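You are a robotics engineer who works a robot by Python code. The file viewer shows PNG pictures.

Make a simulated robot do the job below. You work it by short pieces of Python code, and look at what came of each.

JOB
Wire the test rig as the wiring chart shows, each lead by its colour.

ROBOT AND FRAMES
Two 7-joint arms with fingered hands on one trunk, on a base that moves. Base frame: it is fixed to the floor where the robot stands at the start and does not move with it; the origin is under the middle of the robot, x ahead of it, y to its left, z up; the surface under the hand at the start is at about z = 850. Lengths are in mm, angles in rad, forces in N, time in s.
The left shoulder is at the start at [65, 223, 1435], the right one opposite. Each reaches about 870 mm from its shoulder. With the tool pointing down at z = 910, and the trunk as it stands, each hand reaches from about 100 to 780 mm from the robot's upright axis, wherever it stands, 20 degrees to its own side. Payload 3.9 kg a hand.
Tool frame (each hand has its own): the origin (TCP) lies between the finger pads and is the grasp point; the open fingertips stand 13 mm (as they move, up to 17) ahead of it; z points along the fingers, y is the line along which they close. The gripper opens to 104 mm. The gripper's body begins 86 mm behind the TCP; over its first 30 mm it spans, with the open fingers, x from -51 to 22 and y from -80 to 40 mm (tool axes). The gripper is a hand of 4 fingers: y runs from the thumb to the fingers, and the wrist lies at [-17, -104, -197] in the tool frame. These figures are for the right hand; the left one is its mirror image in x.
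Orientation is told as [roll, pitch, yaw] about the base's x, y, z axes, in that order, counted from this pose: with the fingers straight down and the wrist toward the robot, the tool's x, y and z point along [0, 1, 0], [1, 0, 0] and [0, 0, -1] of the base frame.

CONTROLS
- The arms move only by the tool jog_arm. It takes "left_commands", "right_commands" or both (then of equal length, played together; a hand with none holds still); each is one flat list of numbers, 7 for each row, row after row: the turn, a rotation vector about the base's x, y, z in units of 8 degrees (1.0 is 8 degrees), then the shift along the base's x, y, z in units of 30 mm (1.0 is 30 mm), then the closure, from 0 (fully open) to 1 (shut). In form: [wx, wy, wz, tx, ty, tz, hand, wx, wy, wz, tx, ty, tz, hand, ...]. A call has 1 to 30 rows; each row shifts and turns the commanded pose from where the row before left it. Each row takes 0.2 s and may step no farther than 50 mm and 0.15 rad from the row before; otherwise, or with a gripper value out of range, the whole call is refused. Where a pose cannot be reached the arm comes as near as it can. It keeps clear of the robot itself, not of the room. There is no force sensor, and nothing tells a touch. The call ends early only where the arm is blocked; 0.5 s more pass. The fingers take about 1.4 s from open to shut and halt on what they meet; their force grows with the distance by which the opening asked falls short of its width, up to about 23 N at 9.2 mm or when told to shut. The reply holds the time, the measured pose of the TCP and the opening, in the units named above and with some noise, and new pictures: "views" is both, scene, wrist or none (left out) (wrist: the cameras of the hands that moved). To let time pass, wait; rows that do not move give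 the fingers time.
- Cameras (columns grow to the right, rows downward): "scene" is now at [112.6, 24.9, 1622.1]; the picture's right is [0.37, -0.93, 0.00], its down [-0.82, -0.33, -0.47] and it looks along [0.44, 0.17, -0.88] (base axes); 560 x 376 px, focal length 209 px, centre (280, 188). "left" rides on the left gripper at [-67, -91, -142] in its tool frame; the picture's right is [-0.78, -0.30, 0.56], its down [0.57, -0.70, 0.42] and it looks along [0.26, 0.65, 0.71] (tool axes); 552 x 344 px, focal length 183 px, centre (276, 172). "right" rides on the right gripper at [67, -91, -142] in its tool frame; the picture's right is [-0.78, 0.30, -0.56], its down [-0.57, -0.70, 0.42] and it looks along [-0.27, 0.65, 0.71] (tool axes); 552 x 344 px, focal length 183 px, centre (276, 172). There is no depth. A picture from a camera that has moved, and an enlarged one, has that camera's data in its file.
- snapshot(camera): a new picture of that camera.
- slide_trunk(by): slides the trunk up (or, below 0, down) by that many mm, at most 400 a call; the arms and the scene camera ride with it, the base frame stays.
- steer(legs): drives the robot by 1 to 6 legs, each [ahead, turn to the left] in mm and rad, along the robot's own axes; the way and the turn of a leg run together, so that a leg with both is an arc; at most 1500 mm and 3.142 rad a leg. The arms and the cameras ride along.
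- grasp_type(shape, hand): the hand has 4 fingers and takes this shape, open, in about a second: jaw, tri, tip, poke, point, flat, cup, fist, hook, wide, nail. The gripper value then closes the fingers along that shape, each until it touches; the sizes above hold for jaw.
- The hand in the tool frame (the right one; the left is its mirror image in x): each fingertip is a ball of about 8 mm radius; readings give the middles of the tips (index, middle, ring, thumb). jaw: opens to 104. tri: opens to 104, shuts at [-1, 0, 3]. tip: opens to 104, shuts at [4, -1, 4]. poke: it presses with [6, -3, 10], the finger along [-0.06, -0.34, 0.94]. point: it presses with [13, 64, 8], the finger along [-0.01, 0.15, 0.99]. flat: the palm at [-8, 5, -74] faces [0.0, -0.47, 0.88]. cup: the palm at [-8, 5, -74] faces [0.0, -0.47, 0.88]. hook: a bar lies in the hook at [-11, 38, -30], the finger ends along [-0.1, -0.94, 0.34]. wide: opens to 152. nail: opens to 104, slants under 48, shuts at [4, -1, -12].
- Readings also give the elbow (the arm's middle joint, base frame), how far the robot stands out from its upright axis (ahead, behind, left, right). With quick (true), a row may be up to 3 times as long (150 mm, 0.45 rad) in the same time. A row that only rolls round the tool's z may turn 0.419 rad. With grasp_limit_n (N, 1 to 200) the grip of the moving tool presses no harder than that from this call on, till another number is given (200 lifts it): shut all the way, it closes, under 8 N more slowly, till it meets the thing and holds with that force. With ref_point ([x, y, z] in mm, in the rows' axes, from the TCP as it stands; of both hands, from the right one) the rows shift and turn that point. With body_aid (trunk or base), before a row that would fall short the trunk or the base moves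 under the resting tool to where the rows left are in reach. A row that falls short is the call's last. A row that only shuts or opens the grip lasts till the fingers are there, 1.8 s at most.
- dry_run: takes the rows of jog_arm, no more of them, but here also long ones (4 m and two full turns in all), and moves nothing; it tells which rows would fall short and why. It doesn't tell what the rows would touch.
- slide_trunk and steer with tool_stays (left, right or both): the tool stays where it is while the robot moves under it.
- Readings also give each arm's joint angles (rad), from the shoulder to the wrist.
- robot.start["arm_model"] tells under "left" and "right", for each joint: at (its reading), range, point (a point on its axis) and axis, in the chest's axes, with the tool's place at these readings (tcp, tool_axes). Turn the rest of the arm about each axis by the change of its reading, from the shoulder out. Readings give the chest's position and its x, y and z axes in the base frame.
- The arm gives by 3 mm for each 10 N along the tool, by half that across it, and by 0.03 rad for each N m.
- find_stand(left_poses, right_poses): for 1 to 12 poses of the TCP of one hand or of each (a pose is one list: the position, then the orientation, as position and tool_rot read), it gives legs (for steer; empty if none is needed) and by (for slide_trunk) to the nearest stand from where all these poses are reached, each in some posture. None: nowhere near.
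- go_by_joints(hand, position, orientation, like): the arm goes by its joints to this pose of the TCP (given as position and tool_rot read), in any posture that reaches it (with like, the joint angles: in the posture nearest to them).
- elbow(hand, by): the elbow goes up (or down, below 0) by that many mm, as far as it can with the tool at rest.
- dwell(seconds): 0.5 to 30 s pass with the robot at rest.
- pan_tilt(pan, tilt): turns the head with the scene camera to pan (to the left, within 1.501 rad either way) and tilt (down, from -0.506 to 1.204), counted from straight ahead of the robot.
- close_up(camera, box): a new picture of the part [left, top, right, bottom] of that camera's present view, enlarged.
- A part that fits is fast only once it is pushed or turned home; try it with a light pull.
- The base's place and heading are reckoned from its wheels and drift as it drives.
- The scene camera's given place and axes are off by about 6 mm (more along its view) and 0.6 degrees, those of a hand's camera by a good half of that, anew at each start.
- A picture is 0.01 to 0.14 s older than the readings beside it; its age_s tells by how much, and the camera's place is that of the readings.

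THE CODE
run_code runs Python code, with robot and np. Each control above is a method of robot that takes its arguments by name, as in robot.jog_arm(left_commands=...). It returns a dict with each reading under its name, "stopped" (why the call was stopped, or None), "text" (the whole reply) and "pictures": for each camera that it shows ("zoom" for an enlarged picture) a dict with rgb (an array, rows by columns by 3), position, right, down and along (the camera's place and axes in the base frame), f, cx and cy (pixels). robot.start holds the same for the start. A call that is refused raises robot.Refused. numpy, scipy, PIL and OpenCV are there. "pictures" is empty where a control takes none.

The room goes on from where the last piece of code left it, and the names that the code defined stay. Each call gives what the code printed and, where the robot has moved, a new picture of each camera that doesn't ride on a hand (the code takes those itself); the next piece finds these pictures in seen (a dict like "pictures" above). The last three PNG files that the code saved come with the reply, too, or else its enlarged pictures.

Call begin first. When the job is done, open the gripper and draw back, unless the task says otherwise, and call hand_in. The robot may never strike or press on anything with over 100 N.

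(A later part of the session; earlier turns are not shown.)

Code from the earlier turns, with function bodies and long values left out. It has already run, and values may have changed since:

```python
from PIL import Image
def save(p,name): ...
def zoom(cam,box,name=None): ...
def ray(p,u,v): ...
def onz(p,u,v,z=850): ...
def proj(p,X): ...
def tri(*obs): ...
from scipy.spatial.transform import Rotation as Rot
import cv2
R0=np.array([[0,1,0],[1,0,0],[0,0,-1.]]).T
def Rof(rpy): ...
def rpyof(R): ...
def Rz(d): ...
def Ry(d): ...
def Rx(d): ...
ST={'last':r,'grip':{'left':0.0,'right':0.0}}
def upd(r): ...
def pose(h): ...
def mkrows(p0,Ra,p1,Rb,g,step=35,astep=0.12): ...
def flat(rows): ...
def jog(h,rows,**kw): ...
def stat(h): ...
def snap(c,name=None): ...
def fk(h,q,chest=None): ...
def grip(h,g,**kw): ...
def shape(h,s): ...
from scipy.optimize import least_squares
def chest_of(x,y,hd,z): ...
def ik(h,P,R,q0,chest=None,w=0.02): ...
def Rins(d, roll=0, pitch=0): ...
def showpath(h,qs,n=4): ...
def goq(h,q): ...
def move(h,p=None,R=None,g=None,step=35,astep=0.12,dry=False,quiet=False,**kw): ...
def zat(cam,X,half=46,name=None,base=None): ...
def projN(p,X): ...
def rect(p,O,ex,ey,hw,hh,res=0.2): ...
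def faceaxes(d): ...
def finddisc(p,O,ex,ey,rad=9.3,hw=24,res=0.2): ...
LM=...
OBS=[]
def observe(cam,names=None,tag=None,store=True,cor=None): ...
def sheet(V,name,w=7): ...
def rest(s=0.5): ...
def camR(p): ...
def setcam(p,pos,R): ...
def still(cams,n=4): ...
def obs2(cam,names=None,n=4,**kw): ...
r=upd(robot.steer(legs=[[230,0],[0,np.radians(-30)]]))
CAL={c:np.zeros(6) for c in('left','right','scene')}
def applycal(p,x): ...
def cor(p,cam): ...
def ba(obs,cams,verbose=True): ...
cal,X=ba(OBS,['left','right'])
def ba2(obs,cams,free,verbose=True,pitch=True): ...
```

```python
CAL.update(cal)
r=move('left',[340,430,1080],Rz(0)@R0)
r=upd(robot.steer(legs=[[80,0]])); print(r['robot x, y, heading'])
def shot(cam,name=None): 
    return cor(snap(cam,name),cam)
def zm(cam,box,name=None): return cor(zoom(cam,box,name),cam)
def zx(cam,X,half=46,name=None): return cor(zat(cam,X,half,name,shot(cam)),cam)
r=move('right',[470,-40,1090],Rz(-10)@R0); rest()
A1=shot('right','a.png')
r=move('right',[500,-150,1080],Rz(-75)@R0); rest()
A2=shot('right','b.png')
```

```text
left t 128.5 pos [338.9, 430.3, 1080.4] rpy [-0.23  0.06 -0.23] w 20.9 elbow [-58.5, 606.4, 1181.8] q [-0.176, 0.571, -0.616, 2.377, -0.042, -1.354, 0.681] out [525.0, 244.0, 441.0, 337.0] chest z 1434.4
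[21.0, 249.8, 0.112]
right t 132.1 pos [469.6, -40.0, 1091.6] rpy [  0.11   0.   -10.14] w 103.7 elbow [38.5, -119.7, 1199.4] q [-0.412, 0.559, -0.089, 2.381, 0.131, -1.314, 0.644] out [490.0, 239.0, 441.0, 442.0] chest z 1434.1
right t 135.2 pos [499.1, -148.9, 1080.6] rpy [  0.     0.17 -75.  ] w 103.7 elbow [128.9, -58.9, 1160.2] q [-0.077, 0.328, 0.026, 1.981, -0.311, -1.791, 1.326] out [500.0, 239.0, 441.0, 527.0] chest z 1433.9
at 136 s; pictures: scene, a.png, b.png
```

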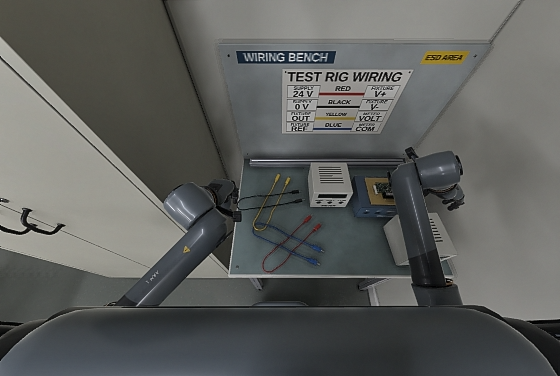

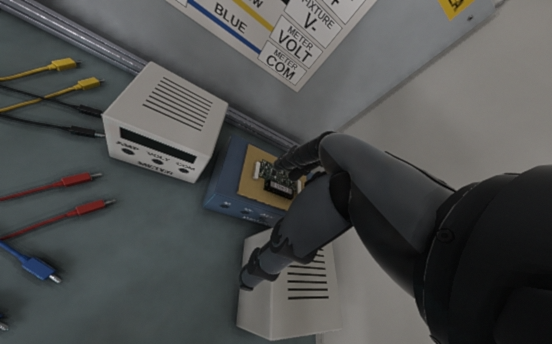

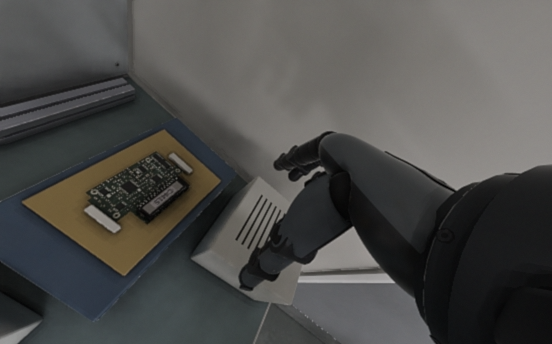

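```python
shape('right','fist')
r=move('right',[430,-190,1070],Rz(-45)@R0); rest()
A3=shot('right','a.png')
r=move('right',[340,-140,1060],Rz(-20)@Ry(-15)@R0); rest()
A4=shot('right','b.png')
o,V=observe('right',tag='s1',store=False,cor=cor)
```

```text
fist w 0.1 [[7.9, -6.1, -51.1], [-11.5, -6.7, -52.8], [-30.1, -9.2, -57.5], [23.9, 20.1, -19.8]]
right t 139.0 pos [429.3, -191.3, 1070.3] rpy [ -0.06  -0.11 -44.92] w 0.1 elbow [3.0, -99.5, 1200.4] q [-0.511, 0.436, 0.178, 2.248, 0.007, -1.353, 0.906] out [477.0, 239.0, 440.0, 538.0] chest z 1434.2
right t 141.0 pos [342.1, -139.8, 1057.3] rpy [ -0.06 -15.01 -20.17] w 0.1 elbow [-141.6, -39.1, 1292.0] q [-1.091, 0.295, 0.056, 2.414, -0.197, -0.538, 0.707] out [477.0, 254.0, 440.0, 469.0] chest z 1433.4
   right AMP [556.05 146.48 901.16] r 8.83 sc 0.91 rms 0.03 True
   right VOLT [561.16 102.56 901.02] r 8.83 sc 0.91 rms 0.03 True
   right COM [566.88  58.79 900.37] r 8.84 sc 0.91 rms 0.02 True
   right V- [528.35 -36.42 903.76] r 8.72 sc 0.84 rms 0.12 True
   right V+ [531.3  -79.8  904.96] r 8.70 sc 0.89 rms 0.05 True
   right 5V [ 364.35 -169.21  889.2 ] r 7.51 sc 0.40 rms 0.72 False
   right 24V [ 364.62 -172.47  889.1 ] r 7.17 sc 0.31 rms 0.32 False
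   right 0V [ 373.41 -218.56  888.02] r 7.29 sc 0.36 rms 0.65 False
at 142 s; pictures: scene, a.png, b.png
```

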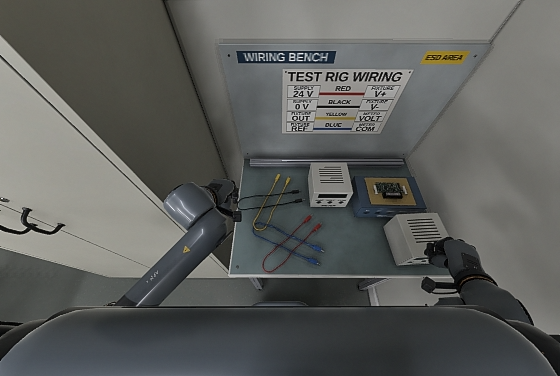

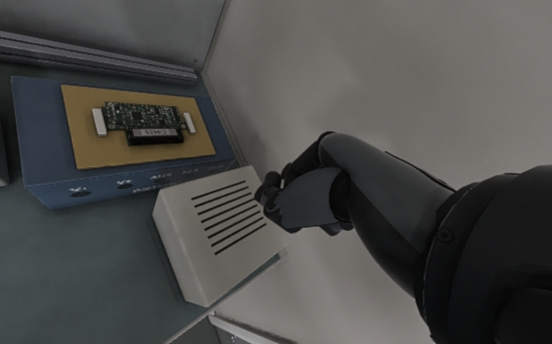

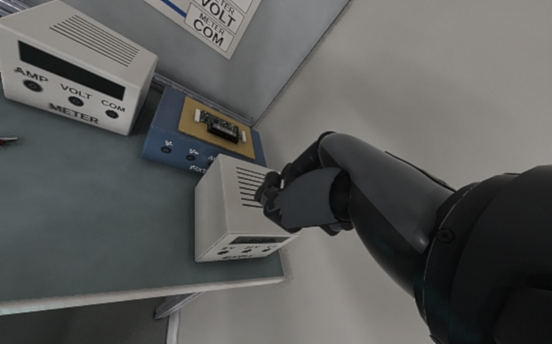

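```python
def plan(p,z,x0,x1,y0,y1,res=1.0,grid=50,name=None):
    O=[(x0+x1)/2,(y0+y1)/2,z]
    im=rect(p,O,[0,-1.,0],[-1.,0,0],(y1-y0)/2,(x1-x0)/2,res).copy()
    if grid:
        for x in range(int(np.ceil(x0/grid))*grid,int(x1)+1,grid):
            j=int(round((x1-x)/res)); cv2.line(im,(0,j),(8,j),(255,255,0),1); cv2.putText(im,str(x),(10,j+4),0,0.35,(255,255,0),1)
            for y in range(int(np.ceil(y0/grid))*grid,int(y1)+1,grid):
                i=int(round((y1-y)/res)); cv2.drawMarker(im,(i,j),(0,255,255),0,5)
        for y in range(int(np.ceil(y0/grid))*grid,int(y1)+1,grid):
            i=int(round((y1-y)/res)); cv2.putText(im,str(y),(i-10,12),0,0.35,(255,255,0),1)
    if name: Image.fromarray(im).save(name)
    return im
A4z=zm('right',[130,80,330,290],'a.png')
Ssup0=zm('scene',[345,165,465,280],'b.png')
ims=[plan(p,965,320,580,-320,-60,0.7) for p in (A1,A2,A3,A4z)]
Image.fromarray(np.vstack([np.hstack(ims[:2]),np.hstack(ims[2:])])).save('c.png')
```

```text
at 142 s; pictures: a.png, b.png, c.png
```

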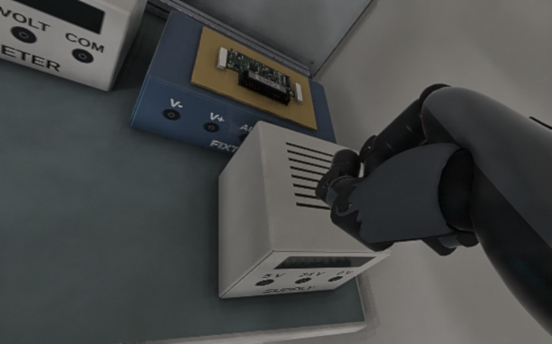

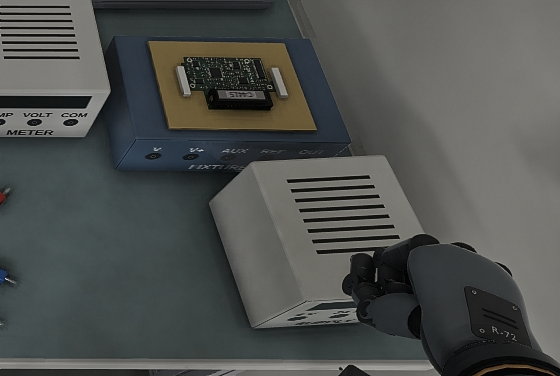

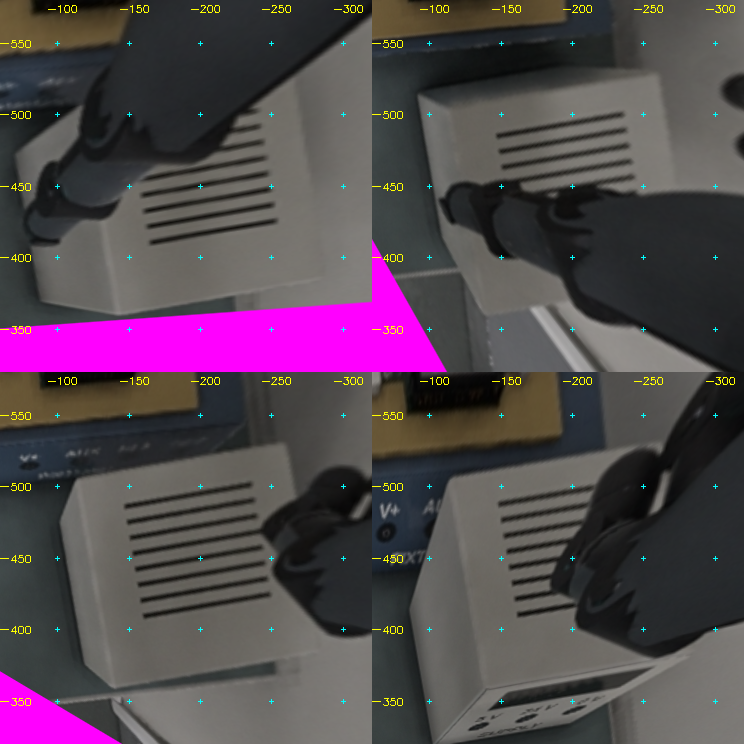

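```python
print('edge',onz(A4z,150,341,850),onz(A4z,365,320,850),onz(Ssup0,10,359,850),onz(Ssup0,420,361,850))
SUP0=np.array([445,-199.5]); 
shape('right','jaw')
Rp=Rz(9.7)@Ry(25)@R0
f_=Rz(9.7)@np.array([1.,0,0])
tipT=np.array([518.5,-187,1000])+f_*15
Pp=tipT-Rp@np.array([-11,60,4.])
print(Pp)
r=move('right',[400,-170,1070],Rz(0)@R0)
r=move('right',Pp,Rp); rest()
print(ST['last']['right_fingertips'])
p=shot('right','a.png')
z=zm('scene',[345,165,465,280],'b.png')
```

```text
edge [320.3  -89.11 850.  ] [ 349.95 -334.59  850.  ] [298.92 130.32 850.  ] [ 346.12 -304.38  850.  ]
jaw w 90.5 [[12.1, 54.3, 3.6], [-10.8, 50.9, 3.9], [-34.2, 52.1, 2.5], [2.0, -56.8, 2.3]]
[ 479.5  -182.51 1028.98]
right t 143.9 pos [398.0, -169.9, 1068.9] rpy [ 0.23 -0.11  0.06] w 101.0 elbow [-36.7, -218.5, 1383.7] q [-1.035, 1.07, 0.314, 2.316, 0.632, -0.621, 0.569] out [476.0, 239.0, 441.0, 528.0] chest z 1431.9
right t 145.8 pos [481.9, -183.8, 1029.4] rpy [ 0.06 25.15  9.34] w 101.0 elbow [148.9, -250.4, 1372.8] q [-0.164, 1.41, -0.274, 1.866, 1.218, -1.011, 0.283] out [501.0, 239.0, 440.0, 574.0] chest z 1432.0
[[11.8, 59.4, 2.8], [-10.6, 60.6, 4.1], [-35.0, 59.3, -0.2], [0.5, -60.0, 0.7]]
at 146 s; pictures: scene, a.png, b.png
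```

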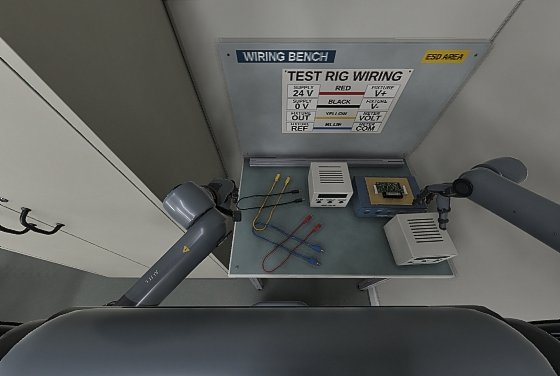

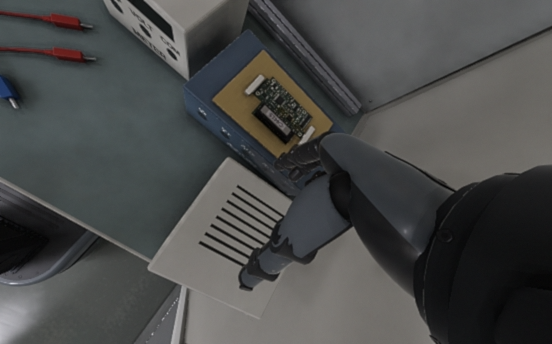

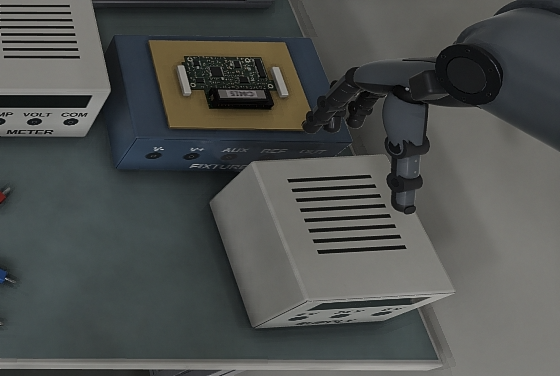

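```python
r=upd(robot.elbow(hand='right',by=-170)); stat('right'); rest()
Ssup0=zm('scene',[345,165,465,280])
r=move('right',Pp+[0,0,-25],Rp,step=15); rest()
r=move('right',Pp+[0,0,-50],Rp,step=10); rest()
p,R=pose('right'); print([p+R@np.array(t) for t in ST['last']['right_fingertips']])
z=zm('right',[170,90,390,300],'a.png')
z=zm('scene',[345,165,465,280],'b.png')
```

```text
right t 147.9 pos [482.6, -182.7, 1029.4] rpy [ 0.06 24.92  9.4 ] w 101.0 elbow [130.4, -144.1, 1207.3] q [-0.113, 0.658, 0.195, 1.81, 0.702, -1.562, -0.087] out [501.0, 239.0, 441.0, 532.0] chest z 1432.9
right t 149.6 pos [477.6, -181.6, 1005.8] rpy [-0.11 25.04  9.68] w 101.0 elbow [125.6, -142.0, 1203.3] q [-0.131, 0.641, 0.166, 1.78, 0.681, -1.504, -0.105] out [497.0, 239.0, 440.0, 530.0] chest z 1434.1
right t 151.2 pos [480.3, -183.2, 978.5] rpy [-0.11 25.04  9.68] w 101.0 elbow [128.7, -140.4, 1203.0] q [-0.119, 0.627, 0.133, 1.707, 0.661, -1.44, -0.124] out [499.0, 239.0, 440.0, 533.0] chest z 1434.1
[array([ 530.19, -162.52,  951.  ]), array([ 534.51, -184.51,  949.36]), array([ 539.26, -208.44,  953.85]), array([ 426.34, -191.7 , 1003.46])]
at 152 s; pictures: scene, a.png, b.png
```

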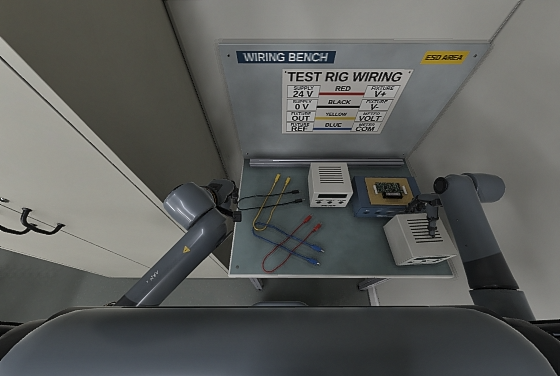

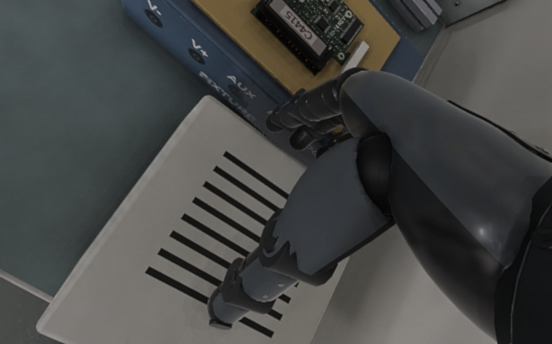

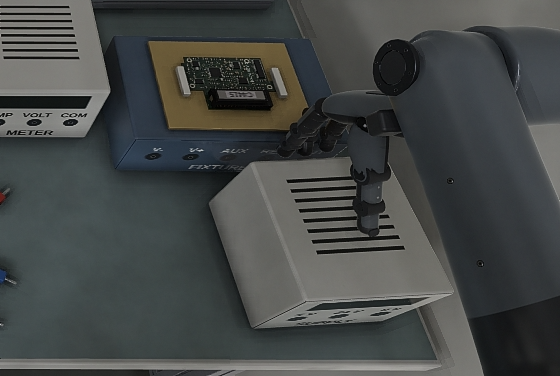

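```python
def rel(h,d,step=5,g=None,rv=None,**kw):
    d=np.array(d,float); rv=np.zeros(3) if rv is None else np.radians(np.array(rv,float))
    n=max(1,int(np.ceil(max(np.linalg.norm(d)/step,np.linalg.norm(rv)/0.06))))
    if g is None: g=ST['grip'][h]
    ST['grip'][h]=g
    return jog(h,[list(rv/n/np.radians(8))+list(d/n/30)+[g]]*n,**kw)
def tips(h):
    p,R=pose(h); T=np.array(ST['last'][h+'_fingertips']); return p+T@R.T
rel('right',[0,0,-22],6); stat('right'); print(tips('right'))
rel('right',-f_*18,3); rest(); stat('right'); print(ST['last']['right_fingertips']); print(tips('right'))
z=zm('right',[170,90,390,300],'a.png')
z=zm('scene',[345,165,465,280],'b.png')
```

```text
right t 152.8 pos [479.4, -182.5, 956.4] rpy [-0.17 24.98  9.8 ] w 100.9 elbow [127.1, -134.4, 1199.4] q [-0.113, 0.611, 0.11, 1.653, 0.646, -1.384, -0.14] out [498.0, 239.0, 441.0, 533.0] chest z 1434.8
[[ 529.27 -161.92  928.74]
 [ 533.09 -184.    927.82]
 [ 538.45 -207.82  931.63]
 [ 425.43 -191.31  981.1 ]]
right t 155.0 pos [468.9, -184.8, 956.3] rpy [-0.11 24.64  9.74] w 104.5 elbow [112.9, -135.0, 1201.0] q [-0.168, 0.606, 0.129, 1.703, 0.649, -1.377, -0.143] out [487.0, 239.0, 440.0, 534.0] chest z 1434.3
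[[12.6, 60.2, 1.5], [-11.5, 61.1, 3.3], [-34.8, 60.7, 0.2], [0.5, -60.0, 0.7]]
[[ 520.07 -163.23  929.82]
 [ 524.24 -186.98  927.85]
 [ 529.11 -209.77  930.88]
 [ 414.78 -193.58  980.68]]
at 155 s; pictures: scene, a.png, b.png
```

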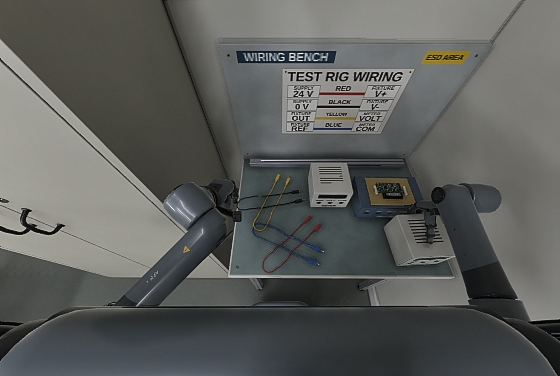

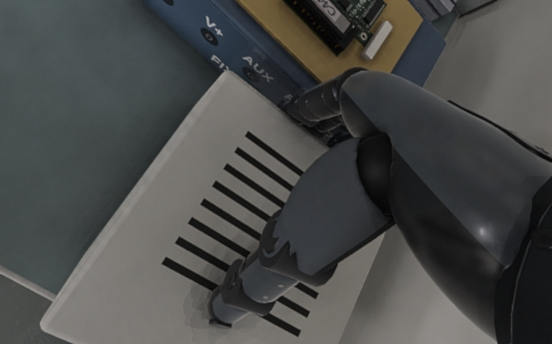

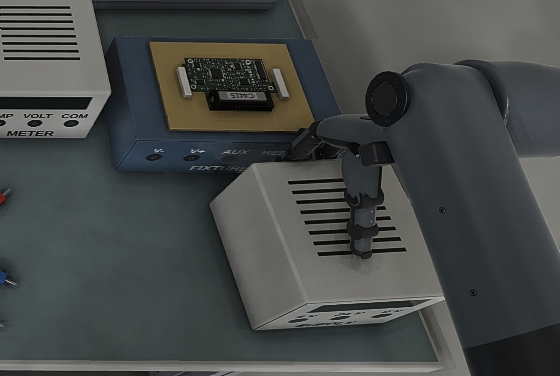

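```python
print(ST['last']['text'])
print(Ssup0['position'],z['position'],camR(Ssup0)[:,2],camR(z)[:,2])
def shift(a,b,box):
    x0,y0,x1,y1=box
    A=cv2.cvtColor(np.asarray(a['rgb']),cv2.COLOR_RGB2GRAY).astype(np.float32);B=cv2.cvtColor(np.asarray(b['rgb']),cv2.COLOR_RGB2GRAY).astype(np.float32)
    m=cv2.matchTemplate(B,A[y0:y1,x0:x1],cv2.TM_CCOEFF_NORMED); j,i=np.unravel_index(m.argmax(),m.shape)
    sp=lambda l,c,r:0.5*(l-r)/(l-2*c+r)
    return np.array([i-x0+sp(*m[j,i-1:i+2]),j-y0+sp(*m[j-1:j+2,i])]),m.max()
print('fixture',shift(Ssup0,z,(130,40,260,170)),'supply',shift(Ssup0,z,(240,270,350,335)),shift(Ssup0,z,(270,170,330,260)))
```

```text
time: 155.0
left_position: [419.5, 437.2, 1080.0]
left_tool_rot: [-0.004, 0.002, -0.004]
left_grip_width: 20.9
left_shape: tri
left_fingertips: [[-8.3, 18.0, 4.1], [11.0, 18.5, 3.8], [30.5, -7.0, -54.3], [-0.3, -19.4, 4.1]]
left_joint angles: [-0.176, 0.571, -0.616, 2.377, -0.042, -1.356, 0.681]
left_elbow: [18.4, 614.9, 1182.9]
right_position: [468.9, -184.8, 956.3]
right_tool_rot: [-0.002, 0.43, 0.17]
right_grip_width: 104.5
right_shape: jaw
right_fingertips: [[12.6, 60.2, 1.5], [-11.5, 61.1, 3.3], [-34.8, 60.7, 0.2], [0.5, -60.0, 0.7]]
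right_joint angles: [-0.168, 0.606, 0.129, 1.703, 0.649, -1.377, -0.143]
right_elbow: [112.9, -135.0, 1201.0]
trunk travel left (down, up): [-887.0, 53.0]
robot x, y, heading: [20.8, 249.8, 0.114]
stands out: [487.0, 239.0, 440.0, 534.0]
chest position: [22.9, 248.1, 1434.3]
chest axes: [[0.9938, 0.111, -0.0022], [-0.111, 0.9938, 0.0003], [0.0022, -0.0001, 1.0]]
head pan, tilt: [0.002, 0.998]
[ 142.1  261.8 1628.2] [ 145.3  261.7 1627.9] [ 0.54  0.06 -0.84] [ 0.54  0.06 -0.84]
fixture (array([1.25, 0.99]), np.float32(0.94878805)) supply (array([1.16, 2.02]), np.float32(0.9819087)) (array([1.16, 1.84]), np.float32(0.9479528))
at 155 s; pictures: none, as the robot has not moved
```

```python
for i in range(2):
    r=rel('right',-f_*3,1.5); rest(); stat('right'); print(ST['last']['right_fingertips'],ST['last']['chest position'],ST['last']['chest axes'][0])
    z=zm('scene',[345,165,465,280],'b.png')
    print('fixture',shift(Ssup0,z,(130,40,260,170)),'supply',shift(Ssup0,z,(240,270,350,335)),shift(Ssup0,z,(270,170,330,260)))
    if r['stopped']: break
```

```text
right t 156.4 pos [468.5, -185.2, 956.3] rpy [-0.11 24.29  9.85] w 101.4 elbow [109.0, -133.4, 1199.8] q [-0.176, 0.604, 0.133, 1.712, 0.649, -1.372, -0.143] out [487.0, 239.0, 440.0, 534.0] chest z 1434.2
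[[12.0, 60.0, 1.6], [-10.7, 61.3, 3.6], [-34.8, 60.7, 0.2], [0.5, -60.0, 0.7]] [23.0, 247.1, 1434.2] [0.9939, 0.1106, -0.0032]
fixture (array([1.29, 1.14]), np.float32(0.8987818)) supply (array([0.59, 2.84]), np.float32(0.9326349)) (array([2.02, 2.25]), np.float32(0.9226474))
right t 157.6 pos [468.0, -185.0, 956.2] rpy [-0.06 24.06  9.91] w 101.3 elbow [109.4, -137.1, 1197.0] q [-0.182, 0.602, 0.134, 1.719, 0.651, -1.367, -0.147] out [486.0, 239.0, 440.0, 534.0] chest z 1435.7
[[12.4, 59.9, 1.9], [-10.4, 60.9, 4.6], [-34.8, 60.7, 0.2], [0.5, -60.0, 0.7]] [24.6, 247.4, 1435.7] [0.9938, 0.1108, -0.0038]
fixture (array([1.91, 1.7 ]), np.float32(0.8885369)) supply (array([2.31, 4.03]), np.float32(0.9342632)) (array([1.79, 3.58]), np.float32(0.87498295))
at 158 s; pictures: scene, b.png
```

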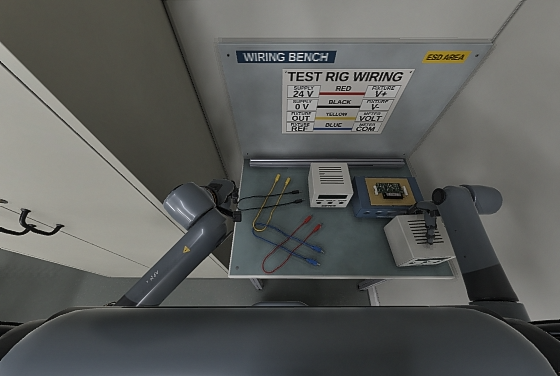

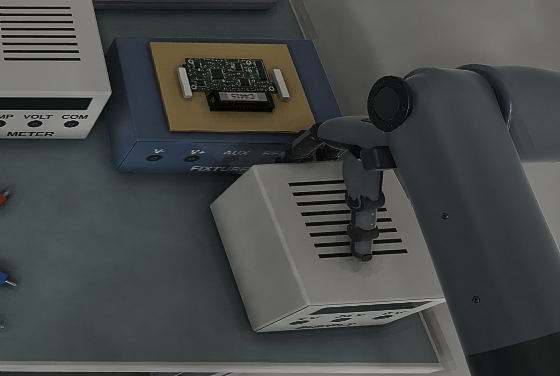

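```python
print(ST['last']['right_joint angles'])
r=rel('right',f_*20,2); rest(1); stat('right'); print(ST['last']['right_fingertips'],ST['last']['chest position'],ST['last']['chest axes'][0],ST['last']['robot x, y, heading'])
z=zm('scene',[345,165,465,280],'b.png')
print('fixture',shift(Ssup0,z,(130,40,260,170)),'supply',shift(Ssup0,z,(240,270,350,335)),shift(Ssup0,z,(270,170,330,260)),shift(Ssup0,z,(200,165,270,230)))
print(Ssup0['position'],z['position'])
```

```text
[-0.182, 0.602, 0.134, 1.719, 0.651, -1.367, -0.147]
right t 161.0 pos [478.5, -183.1, 956.3] rpy [-0.06 25.04  9.85] w 100.6 elbow [122.7, -135.6, 1196.7] q [-0.127, 0.609, 0.112, 1.663, 0.648, -1.381, -0.14] out [496.0, 239.0, 440.0, 533.0] chest z 1434.6
[[10.7, 51.2, 5.2], [-11.2, 59.9, 3.4], [-34.8, 60.7, 0.2], [0.5, -60.0, 0.7]] [20.3, 247.5, 1434.6] [0.9939, 0.1103, -0.0009] [20.7, 249.8, 0.112]
fixture (array([0.57, 0.37]), np.float32(0.86905676)) supply (array([0.23, 1.88]), np.float32(0.926464)) (array([1.32, 1.46]), np.float32(0.8787471)) (array([0.43, 1.23]), np.float32(0.97583616))
[ 142.1  261.8 1628.2] [ 143.2  261.7 1628.1]
at 161 s; pictures: scene, b.png
```

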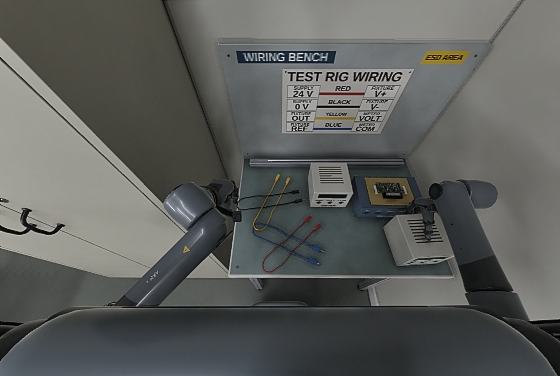

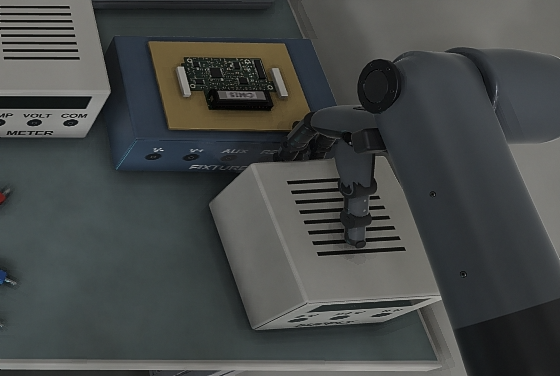

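```python
r=rel('right',f_*4,2); rest(1); stat('right'); print(ST['last']['right_fingertips'])
r=rel('right',[0,0,72],12); rest(1); stat('right'); print(ST['last']['right_fingertips'],ST['last']['chest position'],ST['last']['chest axes'][0],ST['last']['robot x, y, heading'])
z=zm('scene',[345,165,465,280],'b.png')
print('fixture',shift(Ssup0,z,(130,40,260,170)),'meter',shift(Ssup0,z,(20,60,110,145)),'supply',shift(Ssup0,z,(240,270,350,335)),shift(Ssup0,z,(270,170,330,260)),shift(Ssup0,z,(200,175,260,230)))
print(Ssup0['position'],z['position'])
a=np.asarray(Ssup0['rgb']).mean(2);b=np.asarray(z['rgb']).mean(2)
Image.fromarray(np.dstack([a,b,b]).astype(np.uint8)).resize((1120,752)).save('a.png')
```

```text
right t 162.6 pos [480.4, -182.5, 956.3] rpy [-0.06 25.04  9.85] w 101.6 elbow [125.9, -135.9, 1198.7] q [-0.115, 0.613, 0.11, 1.651, 0.649, -1.382, -0.141] out [497.0, 239.0, 441.0, 533.0] chest z 1435.0
[[10.4, 50.3, 5.2], [-10.6, 58.5, 4.1], [-34.8, 60.7, 0.2], [0.5, -60.0, 0.7]]
right t 165.3 pos [480.5, -183.3, 1028.4] rpy [-0.06 25.04  9.68] w 103.9 elbow [127.4, -146.3, 1205.9] q [-0.119, 0.649, 0.199, 1.815, 0.695, -1.564, -0.101] out [498.0, 239.0, 440.0, 532.0] chest z 1435.5
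[[12.3, 58.0, 2.6], [-10.7, 60.0, 4.2], [-34.8, 60.7, 0.2], [0.5, -60.0, 0.7]] [20.4, 247.6, 1435.5] [0.9939, 0.1102, -0.0001] [20.7, 249.8, 0.112]
fixture (array([-0.02,  0.21]), np.float32(0.9274528)) meter (array([0.12, 0.22]), np.float32(0.9613953)) supply (array([0.68, 1.  ]), np.float32(0.9761602)) (array([0.15, 1.07]), np.float32(0.98922914)) (array([-0.06,  0.96]), np.float32(0.99798137))
[ 142.1  261.8 1628.2] [ 142.   261.6 1628.8]
at 165 s; pictures: scene, b.png, a.png
```

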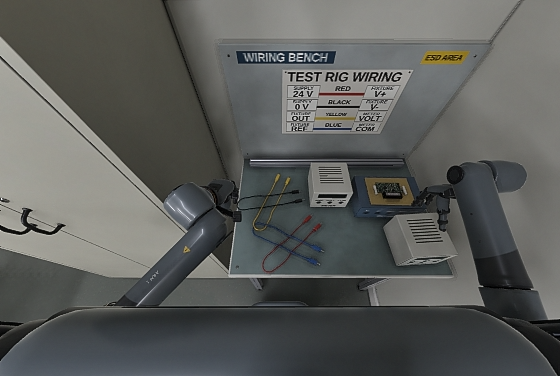

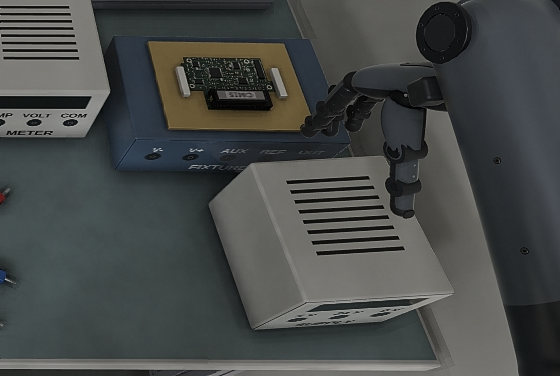

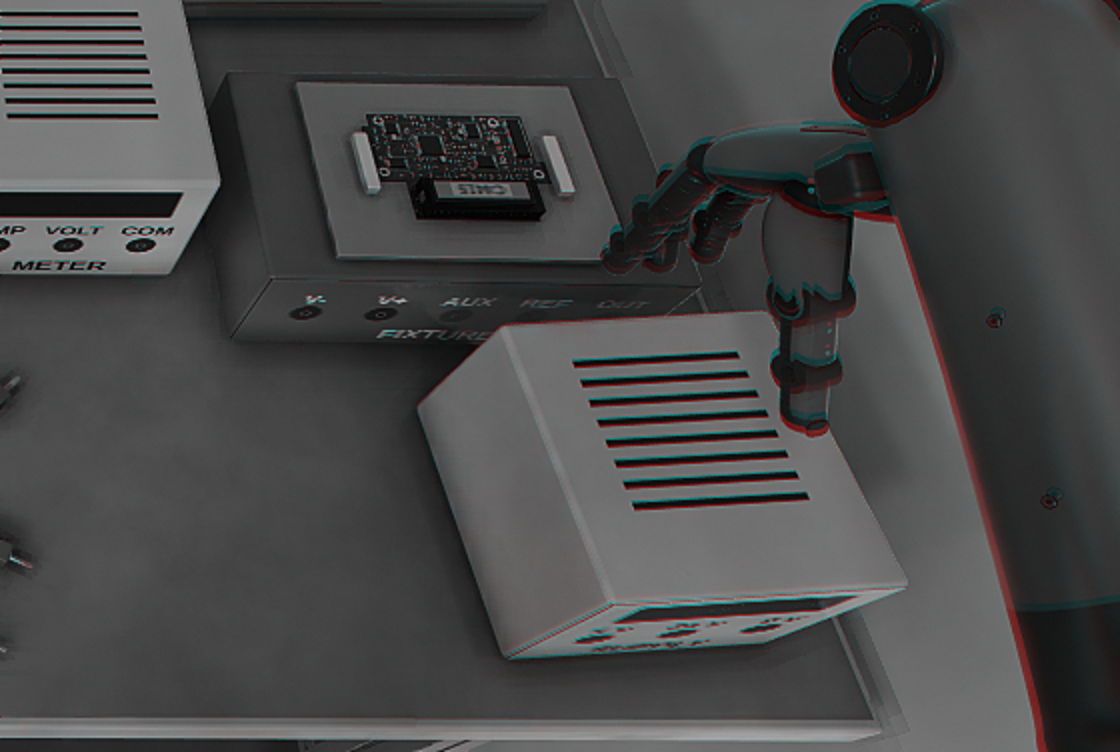

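```python
ch=chest_of(20.5,248,np.degrees(0.111),1434.5)
q_un=np.array([-0.115,0.613,0.11,1.651,0.649,-1.382,-0.141]); q_ld=np.array([-0.182,0.602,0.134,1.719,0.651,-1.367,-0.147])
P0,Ru,pts,axs=fk('right',q_un,ch); P1,Rl,_,_=fk('right',q_ld,ch)
print('moved rel chest',P1-P0)
qc,e,ea,_=ik('right',P0-f_*24,Ru,q_un,ch,w=0.05)
np.set_printoptions(precision=3)
print('cmd',qc,'defl',q_ld-qc)
tip=P0+Ru@np.array([-5,52,4.])
tau=np.array([np.cross(axs[i],tip-pts[i])@f_ for i in range(7)])/1000
print('tau/N',tau,'defl/tau',(q_ld-qc)/tau)
np.set_printoptions(precision=2)
```

```text
moved rel chest [-15.79   0.62   1.17]
cmd [-0.192  0.606  0.14   1.719  0.653 -1.381 -0.149] defl [ 0.01  -0.004 -0.006 -0.    -0.002  0.014  0.002]
tau/N [ 0.584 -0.015  0.056  0.28   0.035  0.246  0.012] defl/tau [ 0.018  0.262 -0.099 -0.001 -0.07   0.056  0.18 ]
at 165 s; pictures: none, as the robot has not moved
```

```python
l_=Rz(9.7)@np.array([0,1.,0])
Pc=Pp+l_*58
r=move('right',Pc,Rp); rest()
r=move('right',Pc+[0,0,-40],Rp,step=10); rest()
r=move('right',Pc+[0,0,-74],Rp,step=7); rest(); print(tips('right'))
Sref=zm('scene',[345,165,465,280],'a.png')
def pull(h,dirv,total,step=3,maxlag=15,first=0):
    p0=pose(h)[0]; c=0
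    while c<total-1e-6:
        s=first if (c==0 and first) else step
        r=rel(h,dirv*s,1.5); c+=s; m=(pose(h)[0]-p0)@dirv
        print('cmd %.0f moved %.1f lag %.1f'%(c,m,c-m),'z',r[h+'_position'][2],'rpy',np.degrees(r[h+'_tool_rot']),'chest',r['chest axes'][0][2],[t[1] for t in r[h+'_fingertips']])
        if r['stopped'] or c-m>maxlag: break
    return c,m
pull('right',-f_,33,3,14,12)
z=zm('scene',[345,165,465,280],'b.png')
```

```text
right t 166.3 pos [469.3, -125.0, 1028.9] rpy [-0.06 25.04  9.68] w 103.9 elbow [118.0, -129.2, 1195.7] q [-0.157, 0.586, 0.113, 1.963, 0.613, -1.6, 0.021] out [493.0, 239.0, 440.0, 474.0] chest z 1434.4
right t 168.4 pos [469.7, -127.8, 986.7] rpy [-0.06 25.04  9.68] w 103.9 elbow [114.3, -124.7, 1192.5] q [-0.159, 0.565, 0.068, 1.859, 0.578, -1.491, -0.01] out [494.0, 239.0, 440.0, 476.0] chest z 1433.9
right t 170.3 pos [471.1, -125.0, 954.7] rpy [ 0.   24.69  9.8 ] w 103.9 elbow [113.2, -119.9, 1187.5] q [-0.161, 0.543, 0.031, 1.789, 0.55, -1.407, -0.023] out [495.0, 239.0, 440.0, 473.0] chest z 1433.9
[[ 519.76 -104.2   928.31]
 [ 524.81 -126.67  926.02]
 [ 531.18 -150.02  929.36]
 [ 416.91 -133.93  979.33]]
cmd 12 moved 11.9 lag 0.1 z 953.6 rpy [-0.11 24.58  9.8 ] chest -0.0003 [58.0, 61.8, 60.7, -60.0]
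cmd 15 moved 13.7 lag 1.3 z 954.9 rpy [-0.17 24.47  9.8 ] chest -0.0006 [58.0, 62.0, 60.5, -60.0]
cmd 18 moved 14.3 lag 3.7 z 955.1 rpy [ 0.   24.24 10.08] chest -0.0014 [58.0, 62.0, 60.5, -60.0]
cmd 21 moved 14.3 lag 6.7 z 955.1 rpy [ 0.   23.84 10.26] chest -0.0021 [58.0, 62.6, 60.5, -60.0]
cmd 24 moved 18.1 lag 5.9 z 955.0 rpy [ 0.11 23.89 10.54] chest -0.003 [58.0, 61.6, 60.5, -60.0]
cmd 27 moved 17.9 lag 9.1 z 955.3 rpy [ 0.29 23.66 10.89] chest -0.0032 [58.0, 61.0, 59.4, -60.0]
cmd 30 moved 22.2 lag 7.8 z 955.8 rpy [ 0.52 23.78 11.34] chest -0.0031 [58.0, 59.5, 58.8, -60.0]
cmd 33 moved 22.6 lag 10.4 z 955.6 rpy [ 0.63 23.61 11.57] chest -0.0034 [58.0, 59.5, 58.8, -60.0]
at 179 s; pictures: scene, a.png, b.png
```

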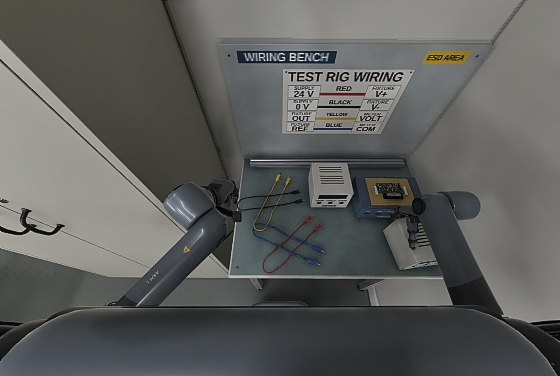

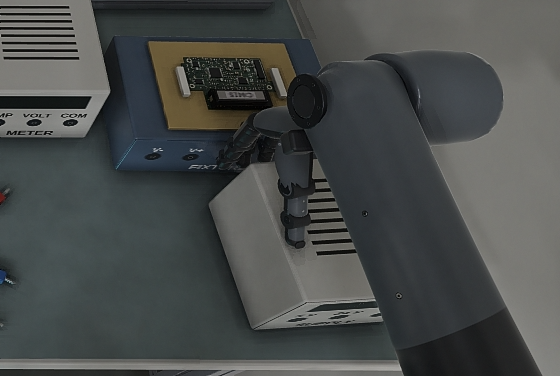

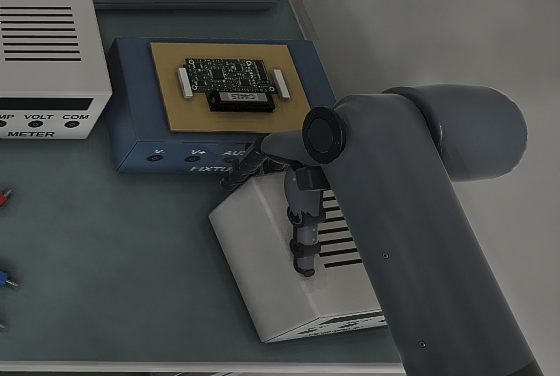

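```python
c0=np.array([onz(Ssup0,210,202),onz(Ssup0,253,328)]); print(c0)
pull('right',-f_,18,3,4)
z=zm('scene',[345,165,465,280],'b.png')
z2_=zm('right',[130,60,390,330],'a.png')
```

```text
[[ 505.49 -109.69  850.  ]
 [ 360.79 -133.78  850.  ]]
cmd 3 moved 4.2 lag -1.2 z 957.4 rpy [ 0.63 23.61 11.57] chest -0.0033 [58.0, 60.4, 59.8, -60.0]
cmd 6 moved 7.1 lag -1.1 z 955.8 rpy [ 0.63 23.61 11.63] chest -0.0033 [58.0, 60.4, 59.6, -60.0]
cmd 9 moved 11.0 lag -2.0 z 956.2 rpy [ 0.74 23.61 11.63] chest -0.0031 [58.0, 58.8, 60.0, -60.0]
cmd 12 moved 12.3 lag -0.3 z 957.0 rpy [ 0.74 23.61 11.63] chest -0.0032 [58.0, 58.8, 60.0, -60.0]
cmd 15 moved 14.6 lag 0.4 z 956.8 rpy [ 0.69 23.32 12.09] chest -0.0034 [58.0, 60.4, 61.5, -60.0]
cmd 18 moved 18.5 lag -0.5 z 955.9 rpy [ 0.69 23.38 12.09] chest -0.0033 [58.0, 60.4, 61.5, -60.0]
at 184 s; pictures: scene, b.png, a.png
```

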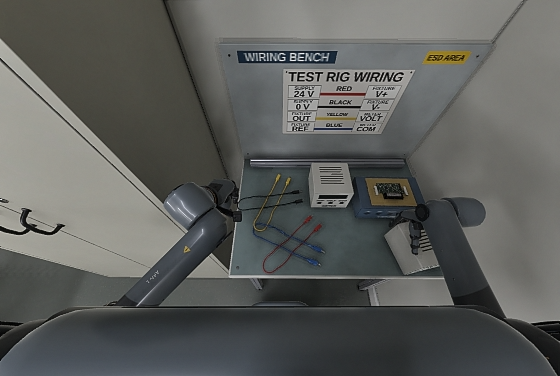

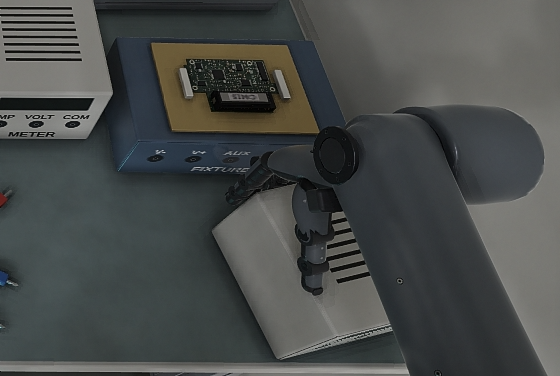

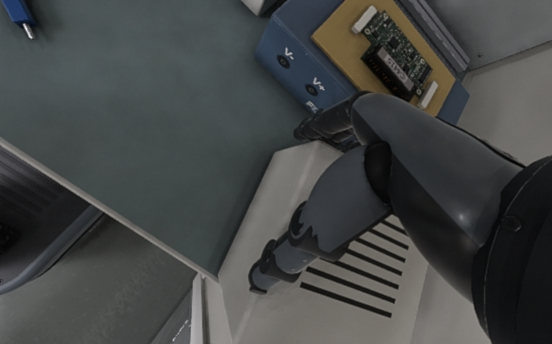

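```python
r=rel('right',f_*18,2); rest(); stat('right')
r=rel('right',[0,0,75],12); rest(); stat('right')
r=move('right',[430,-60,1060],Rz(-10)@Ry(10)@R0); rest()
z=zm('scene',[345,165,465,280],'b.png')
p=shot('right','a.png')
plan(p,962,290,590,-330,-60,0.6,name='c.png');
```

```text
right t 186.5 pos [436.6, -131.2, 954.8] rpy [-0.06 24.52 10.03] w 103.8 elbow [77.6, -119.7, 1188.1] q [-0.272, 0.538, 0.061, 1.883, 0.553, -1.393, -0.038] out [476.0, 239.0, 441.0, 474.0] chest z 1433.6
right t 188.8 pos [438.7, -132.0, 1030.8] rpy [-0.17 24.69  9.74] w 103.0 elbow [81.8, -134.8, 1197.7] q [-0.269, 0.588, 0.154, 2.058, 0.63, -1.585, 0.012] out [476.0, 239.0, 440.0, 477.0] chest z 1434.4
right t 190.2 pos [428.3, -58.3, 1058.6] rpy [ 0.17 10.03 -9.91] w 103.0 elbow [22.0, -75.4, 1181.0] q [-0.436, 0.367, 0.017, 2.351, 0.202, -1.454, 0.407] out [476.0, 239.0, 440.0, 414.0] chest z 1434.4
at 191 s; pictures: scene, b.png, a.png, c.png
```

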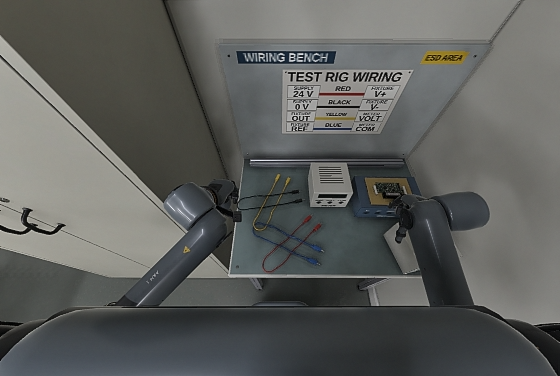

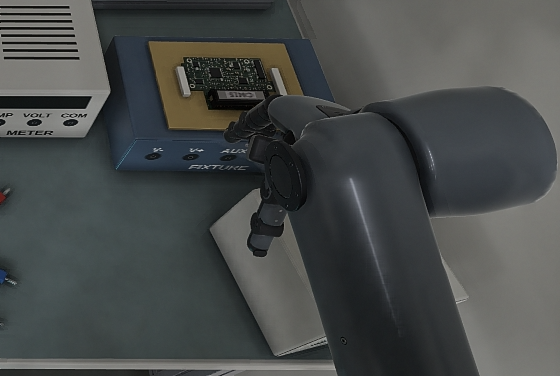

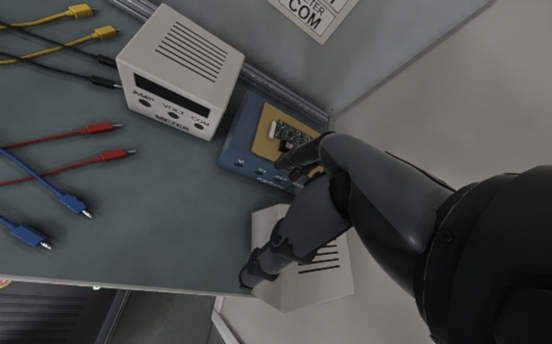

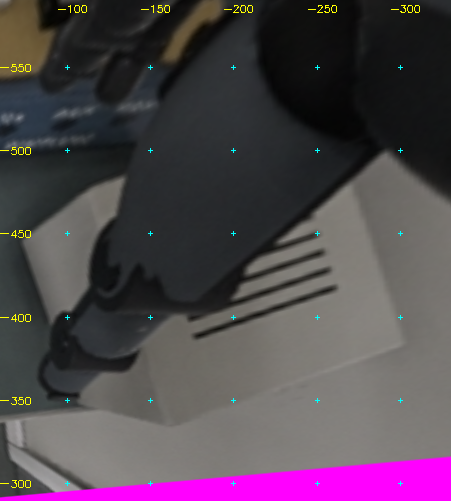

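```python
Rp=Rz(12)@Ry(25)@R0; f2=Rz(10)@np.array([1.,0,0])
Pc=np.array([536,-233,1000])-Rp@np.array([-11,60,4.])
r=move('right',Pc+[0,60,20],Rp,step=25)
r=move('right',Pc,Rp,step=20); rest()
p=shot('right'); plan(p,962,290,590,-330,-60,0.6,name='c.png'); print(tips('right'))
if ST['last']['stands out'][3]<605:
    r=move('right',Pc+[0,0,-45],Rp,step=10); rest(); print(tips('right'))
z=zm('right',[130,60,390,330],'a.png')
```

```text
right t 192.4 pos [482.1, -175.9, 1049.5] rpy [-0.06 25.1  11.69] w 103.0 elbow [129.6, -154.8, 1210.0] q [-0.117, 0.682, 0.199, 1.871, 0.735, -1.606, -0.084] out [501.0, 239.0, 440.0, 525.0] chest z 1434.5
right t 193.8 pos [480.8, -231.1, 1029.7] rpy [-0.11 24.87 12.09] w 103.0 elbow [134.6, -163.1, 1222.7] q [-0.106, 0.728, 0.246, 1.7, 0.789, -1.524, -0.225] out [495.0, 239.0, 440.0, 584.0] chest z 1434.5
[[ 528.52 -208.   1002.48]
 [ 534.05 -230.45 1000.43]
 [ 540.12 -253.79 1003.86]
 [ 427.25 -241.76 1054.16]]
right t 195.6 pos [482.6, -233.0, 985.0] rpy [-0.11 25.04 12.09] w 103.0 elbow [137.6, -154.2, 1213.0] q [-0.093, 0.696, 0.19, 1.595, 0.754, -1.421, -0.262] out [496.0, 239.0, 440.0, 586.0] chest z 1434.5
[[ 530.22 -210.1   958.18]
 [ 535.75 -232.55  956.13]
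 [ 541.82 -255.89  959.56]
 [ 428.95 -243.86 1009.86]]
at 196 s; pictures: scene, c.png, a.png
```

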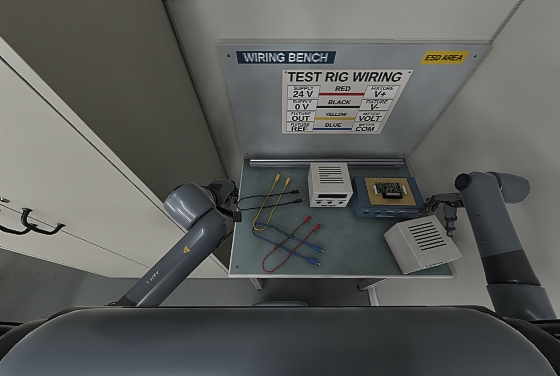

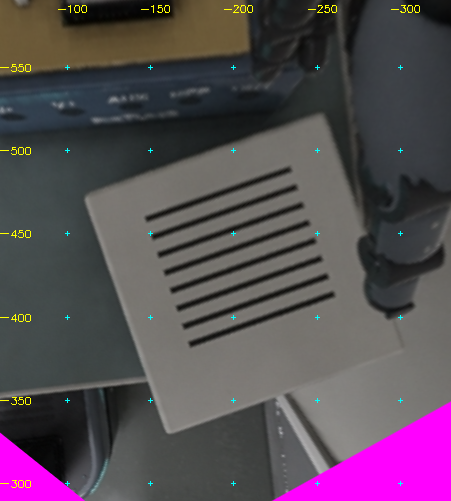

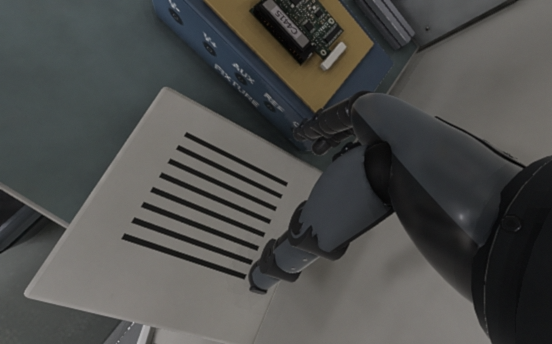

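```python
r=rel('right',[0,0,-30],6); rest(); print(tips('right'))
pull('right',-f2,45,3,14,12)
z=zm('scene',[345,165,465,280],'b.png')
p=shot('right'); plan(p,963,290,590,-330,-60,0.6,name='c.png');
```

```text
[[ 531.77 -210.98  926.78]
 [ 537.26 -233.43  924.74]
 [ 543.27 -256.79  928.17]
 [ 430.23 -244.57  978.04]]
cmd 12 moved 12.6 lag -0.6 z 953.5 rpy [-0.11 24.92 12.09] chest 0.0 [58.0, 59.5, 59.0, -60.0]
cmd 15 moved 14.9 lag 0.1 z 953.9 rpy [-0.11 24.92 12.09] chest -0.0001 [58.0, 59.5, 59.0, -60.0]
cmd 18 moved 15.8 lag 2.2 z 953.9 rpy [-0.06 24.92 12.09] chest -0.0005 [58.0, 61.1, 59.0, -60.0]
cmd 21 moved 19.0 lag 2.0 z 953.9 rpy [-0.11 24.58 12.15] chest -0.0011 [60.0, 61.7, 59.0, -60.0]
cmd 24 moved 17.5 lag 6.5 z 954.7 rpy [-0.11 24.35 12.26] chest -0.0017 [60.0, 61.7, 59.0, -60.0]
cmd 27 moved 17.1 lag 9.9 z 955.3 rpy [-0.11 24.01 12.2 ] chest -0.0027 [59.4, 60.7, 59.0, -60.0]
cmd 30 moved 21.9 lag 8.1 z 954.6 rpy [-0.29 24.06 11.8 ] chest -0.003 [59.7, 62.0, 59.0, -60.0]
cmd 33 moved 23.5 lag 9.5 z 954.3 rpy [ 0.   23.84 11.92] chest -0.0036 [59.7, 62.9, 59.0, -60.0]
cmd 36 moved 24.2 lag 11.8 z 954.7 rpy [-0.06 23.95 11.69] chest -0.0035 [58.1, 61.0, 59.0, -60.0]
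cmd 39 moved 28.7 lag 10.3 z 953.7 rpy [-0.17 23.72 11.57] chest -0.0037 [58.8, 61.0, 59.0, -60.0]
cmd 42 moved 31.9 lag 10.1 z 954.0 rpy [-0.17 23.72 11.52] chest -0.0037 [58.6, 61.0, 59.0, -60.0]
cmd 45 moved 34.0 lag 11.0 z 953.4 rpy [-0.17 23.72 11.52] chest -0.0036 [55.9, 56.5, 59.0, -60.0]
at 209 s; pictures: scene, b.png, c.png
```

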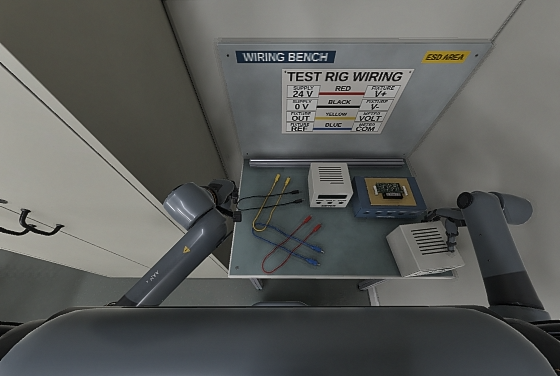

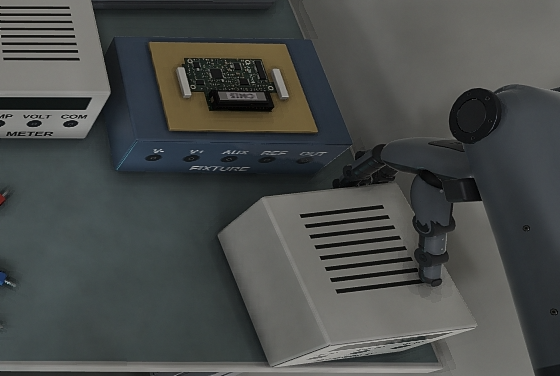

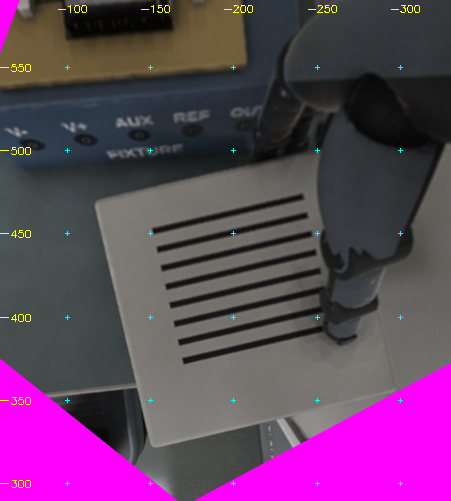

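```python
pull('right',-f2,9,3,4)
r=rel('right',f2*24,2); rest(); stat('right')
r=rel('right',[0,0,80],12); rest(); 
r=move('right',[465,-235,1045],Rp); rest(); 
p=shot('right'); plan(p,963,290,590,-330,-60,0.6,name='c.png');
z=zm('scene',[335,145,465,280],'b.png')
plan(z,928,480,850,-330,220,0.8,name='a.png');
```

```text
cmd 3 moved 3.7 lag -0.7 z 955.0 rpy [-0.34 23.55 11.34] chest -0.0038 [57.1, 59.0, 59.0, -60.0]
cmd 6 moved 6.3 lag -0.3 z 954.9 rpy [-0.34 23.66 11.23] chest -0.0036 [59.3, 60.6, 59.0, -60.0]
cmd 9 moved 7.5 lag 1.5 z 954.4 rpy [-0.34 23.49 11.29] chest -0.0039 [59.5, 60.6, 60.4, -60.0]
right t 215.0 pos [455.8, -241.5, 954.6] rpy [ 0.23 24.81 11.86] w 101.9 elbow [113.0, -151.2, 1210.1] q [-0.168, 0.66, 0.211, 1.59, 0.745, -1.354, -0.305] out [477.0, 239.0, 440.0, 594.0] chest z 1434.1
right t 218.1 pos [465.6, -233.5, 1044.7] rpy [ 0.17 24.98 12.15] w 102.7 elbow [121.0, -164.8, 1222.0] q [-0.159, 0.735, 0.297, 1.773, 0.817, -1.566, -0.22] out [479.0, 239.0, 440.0, 586.0] chest z 1433.8
at 219 s; pictures: scene, c.png, b.png, a.png
```

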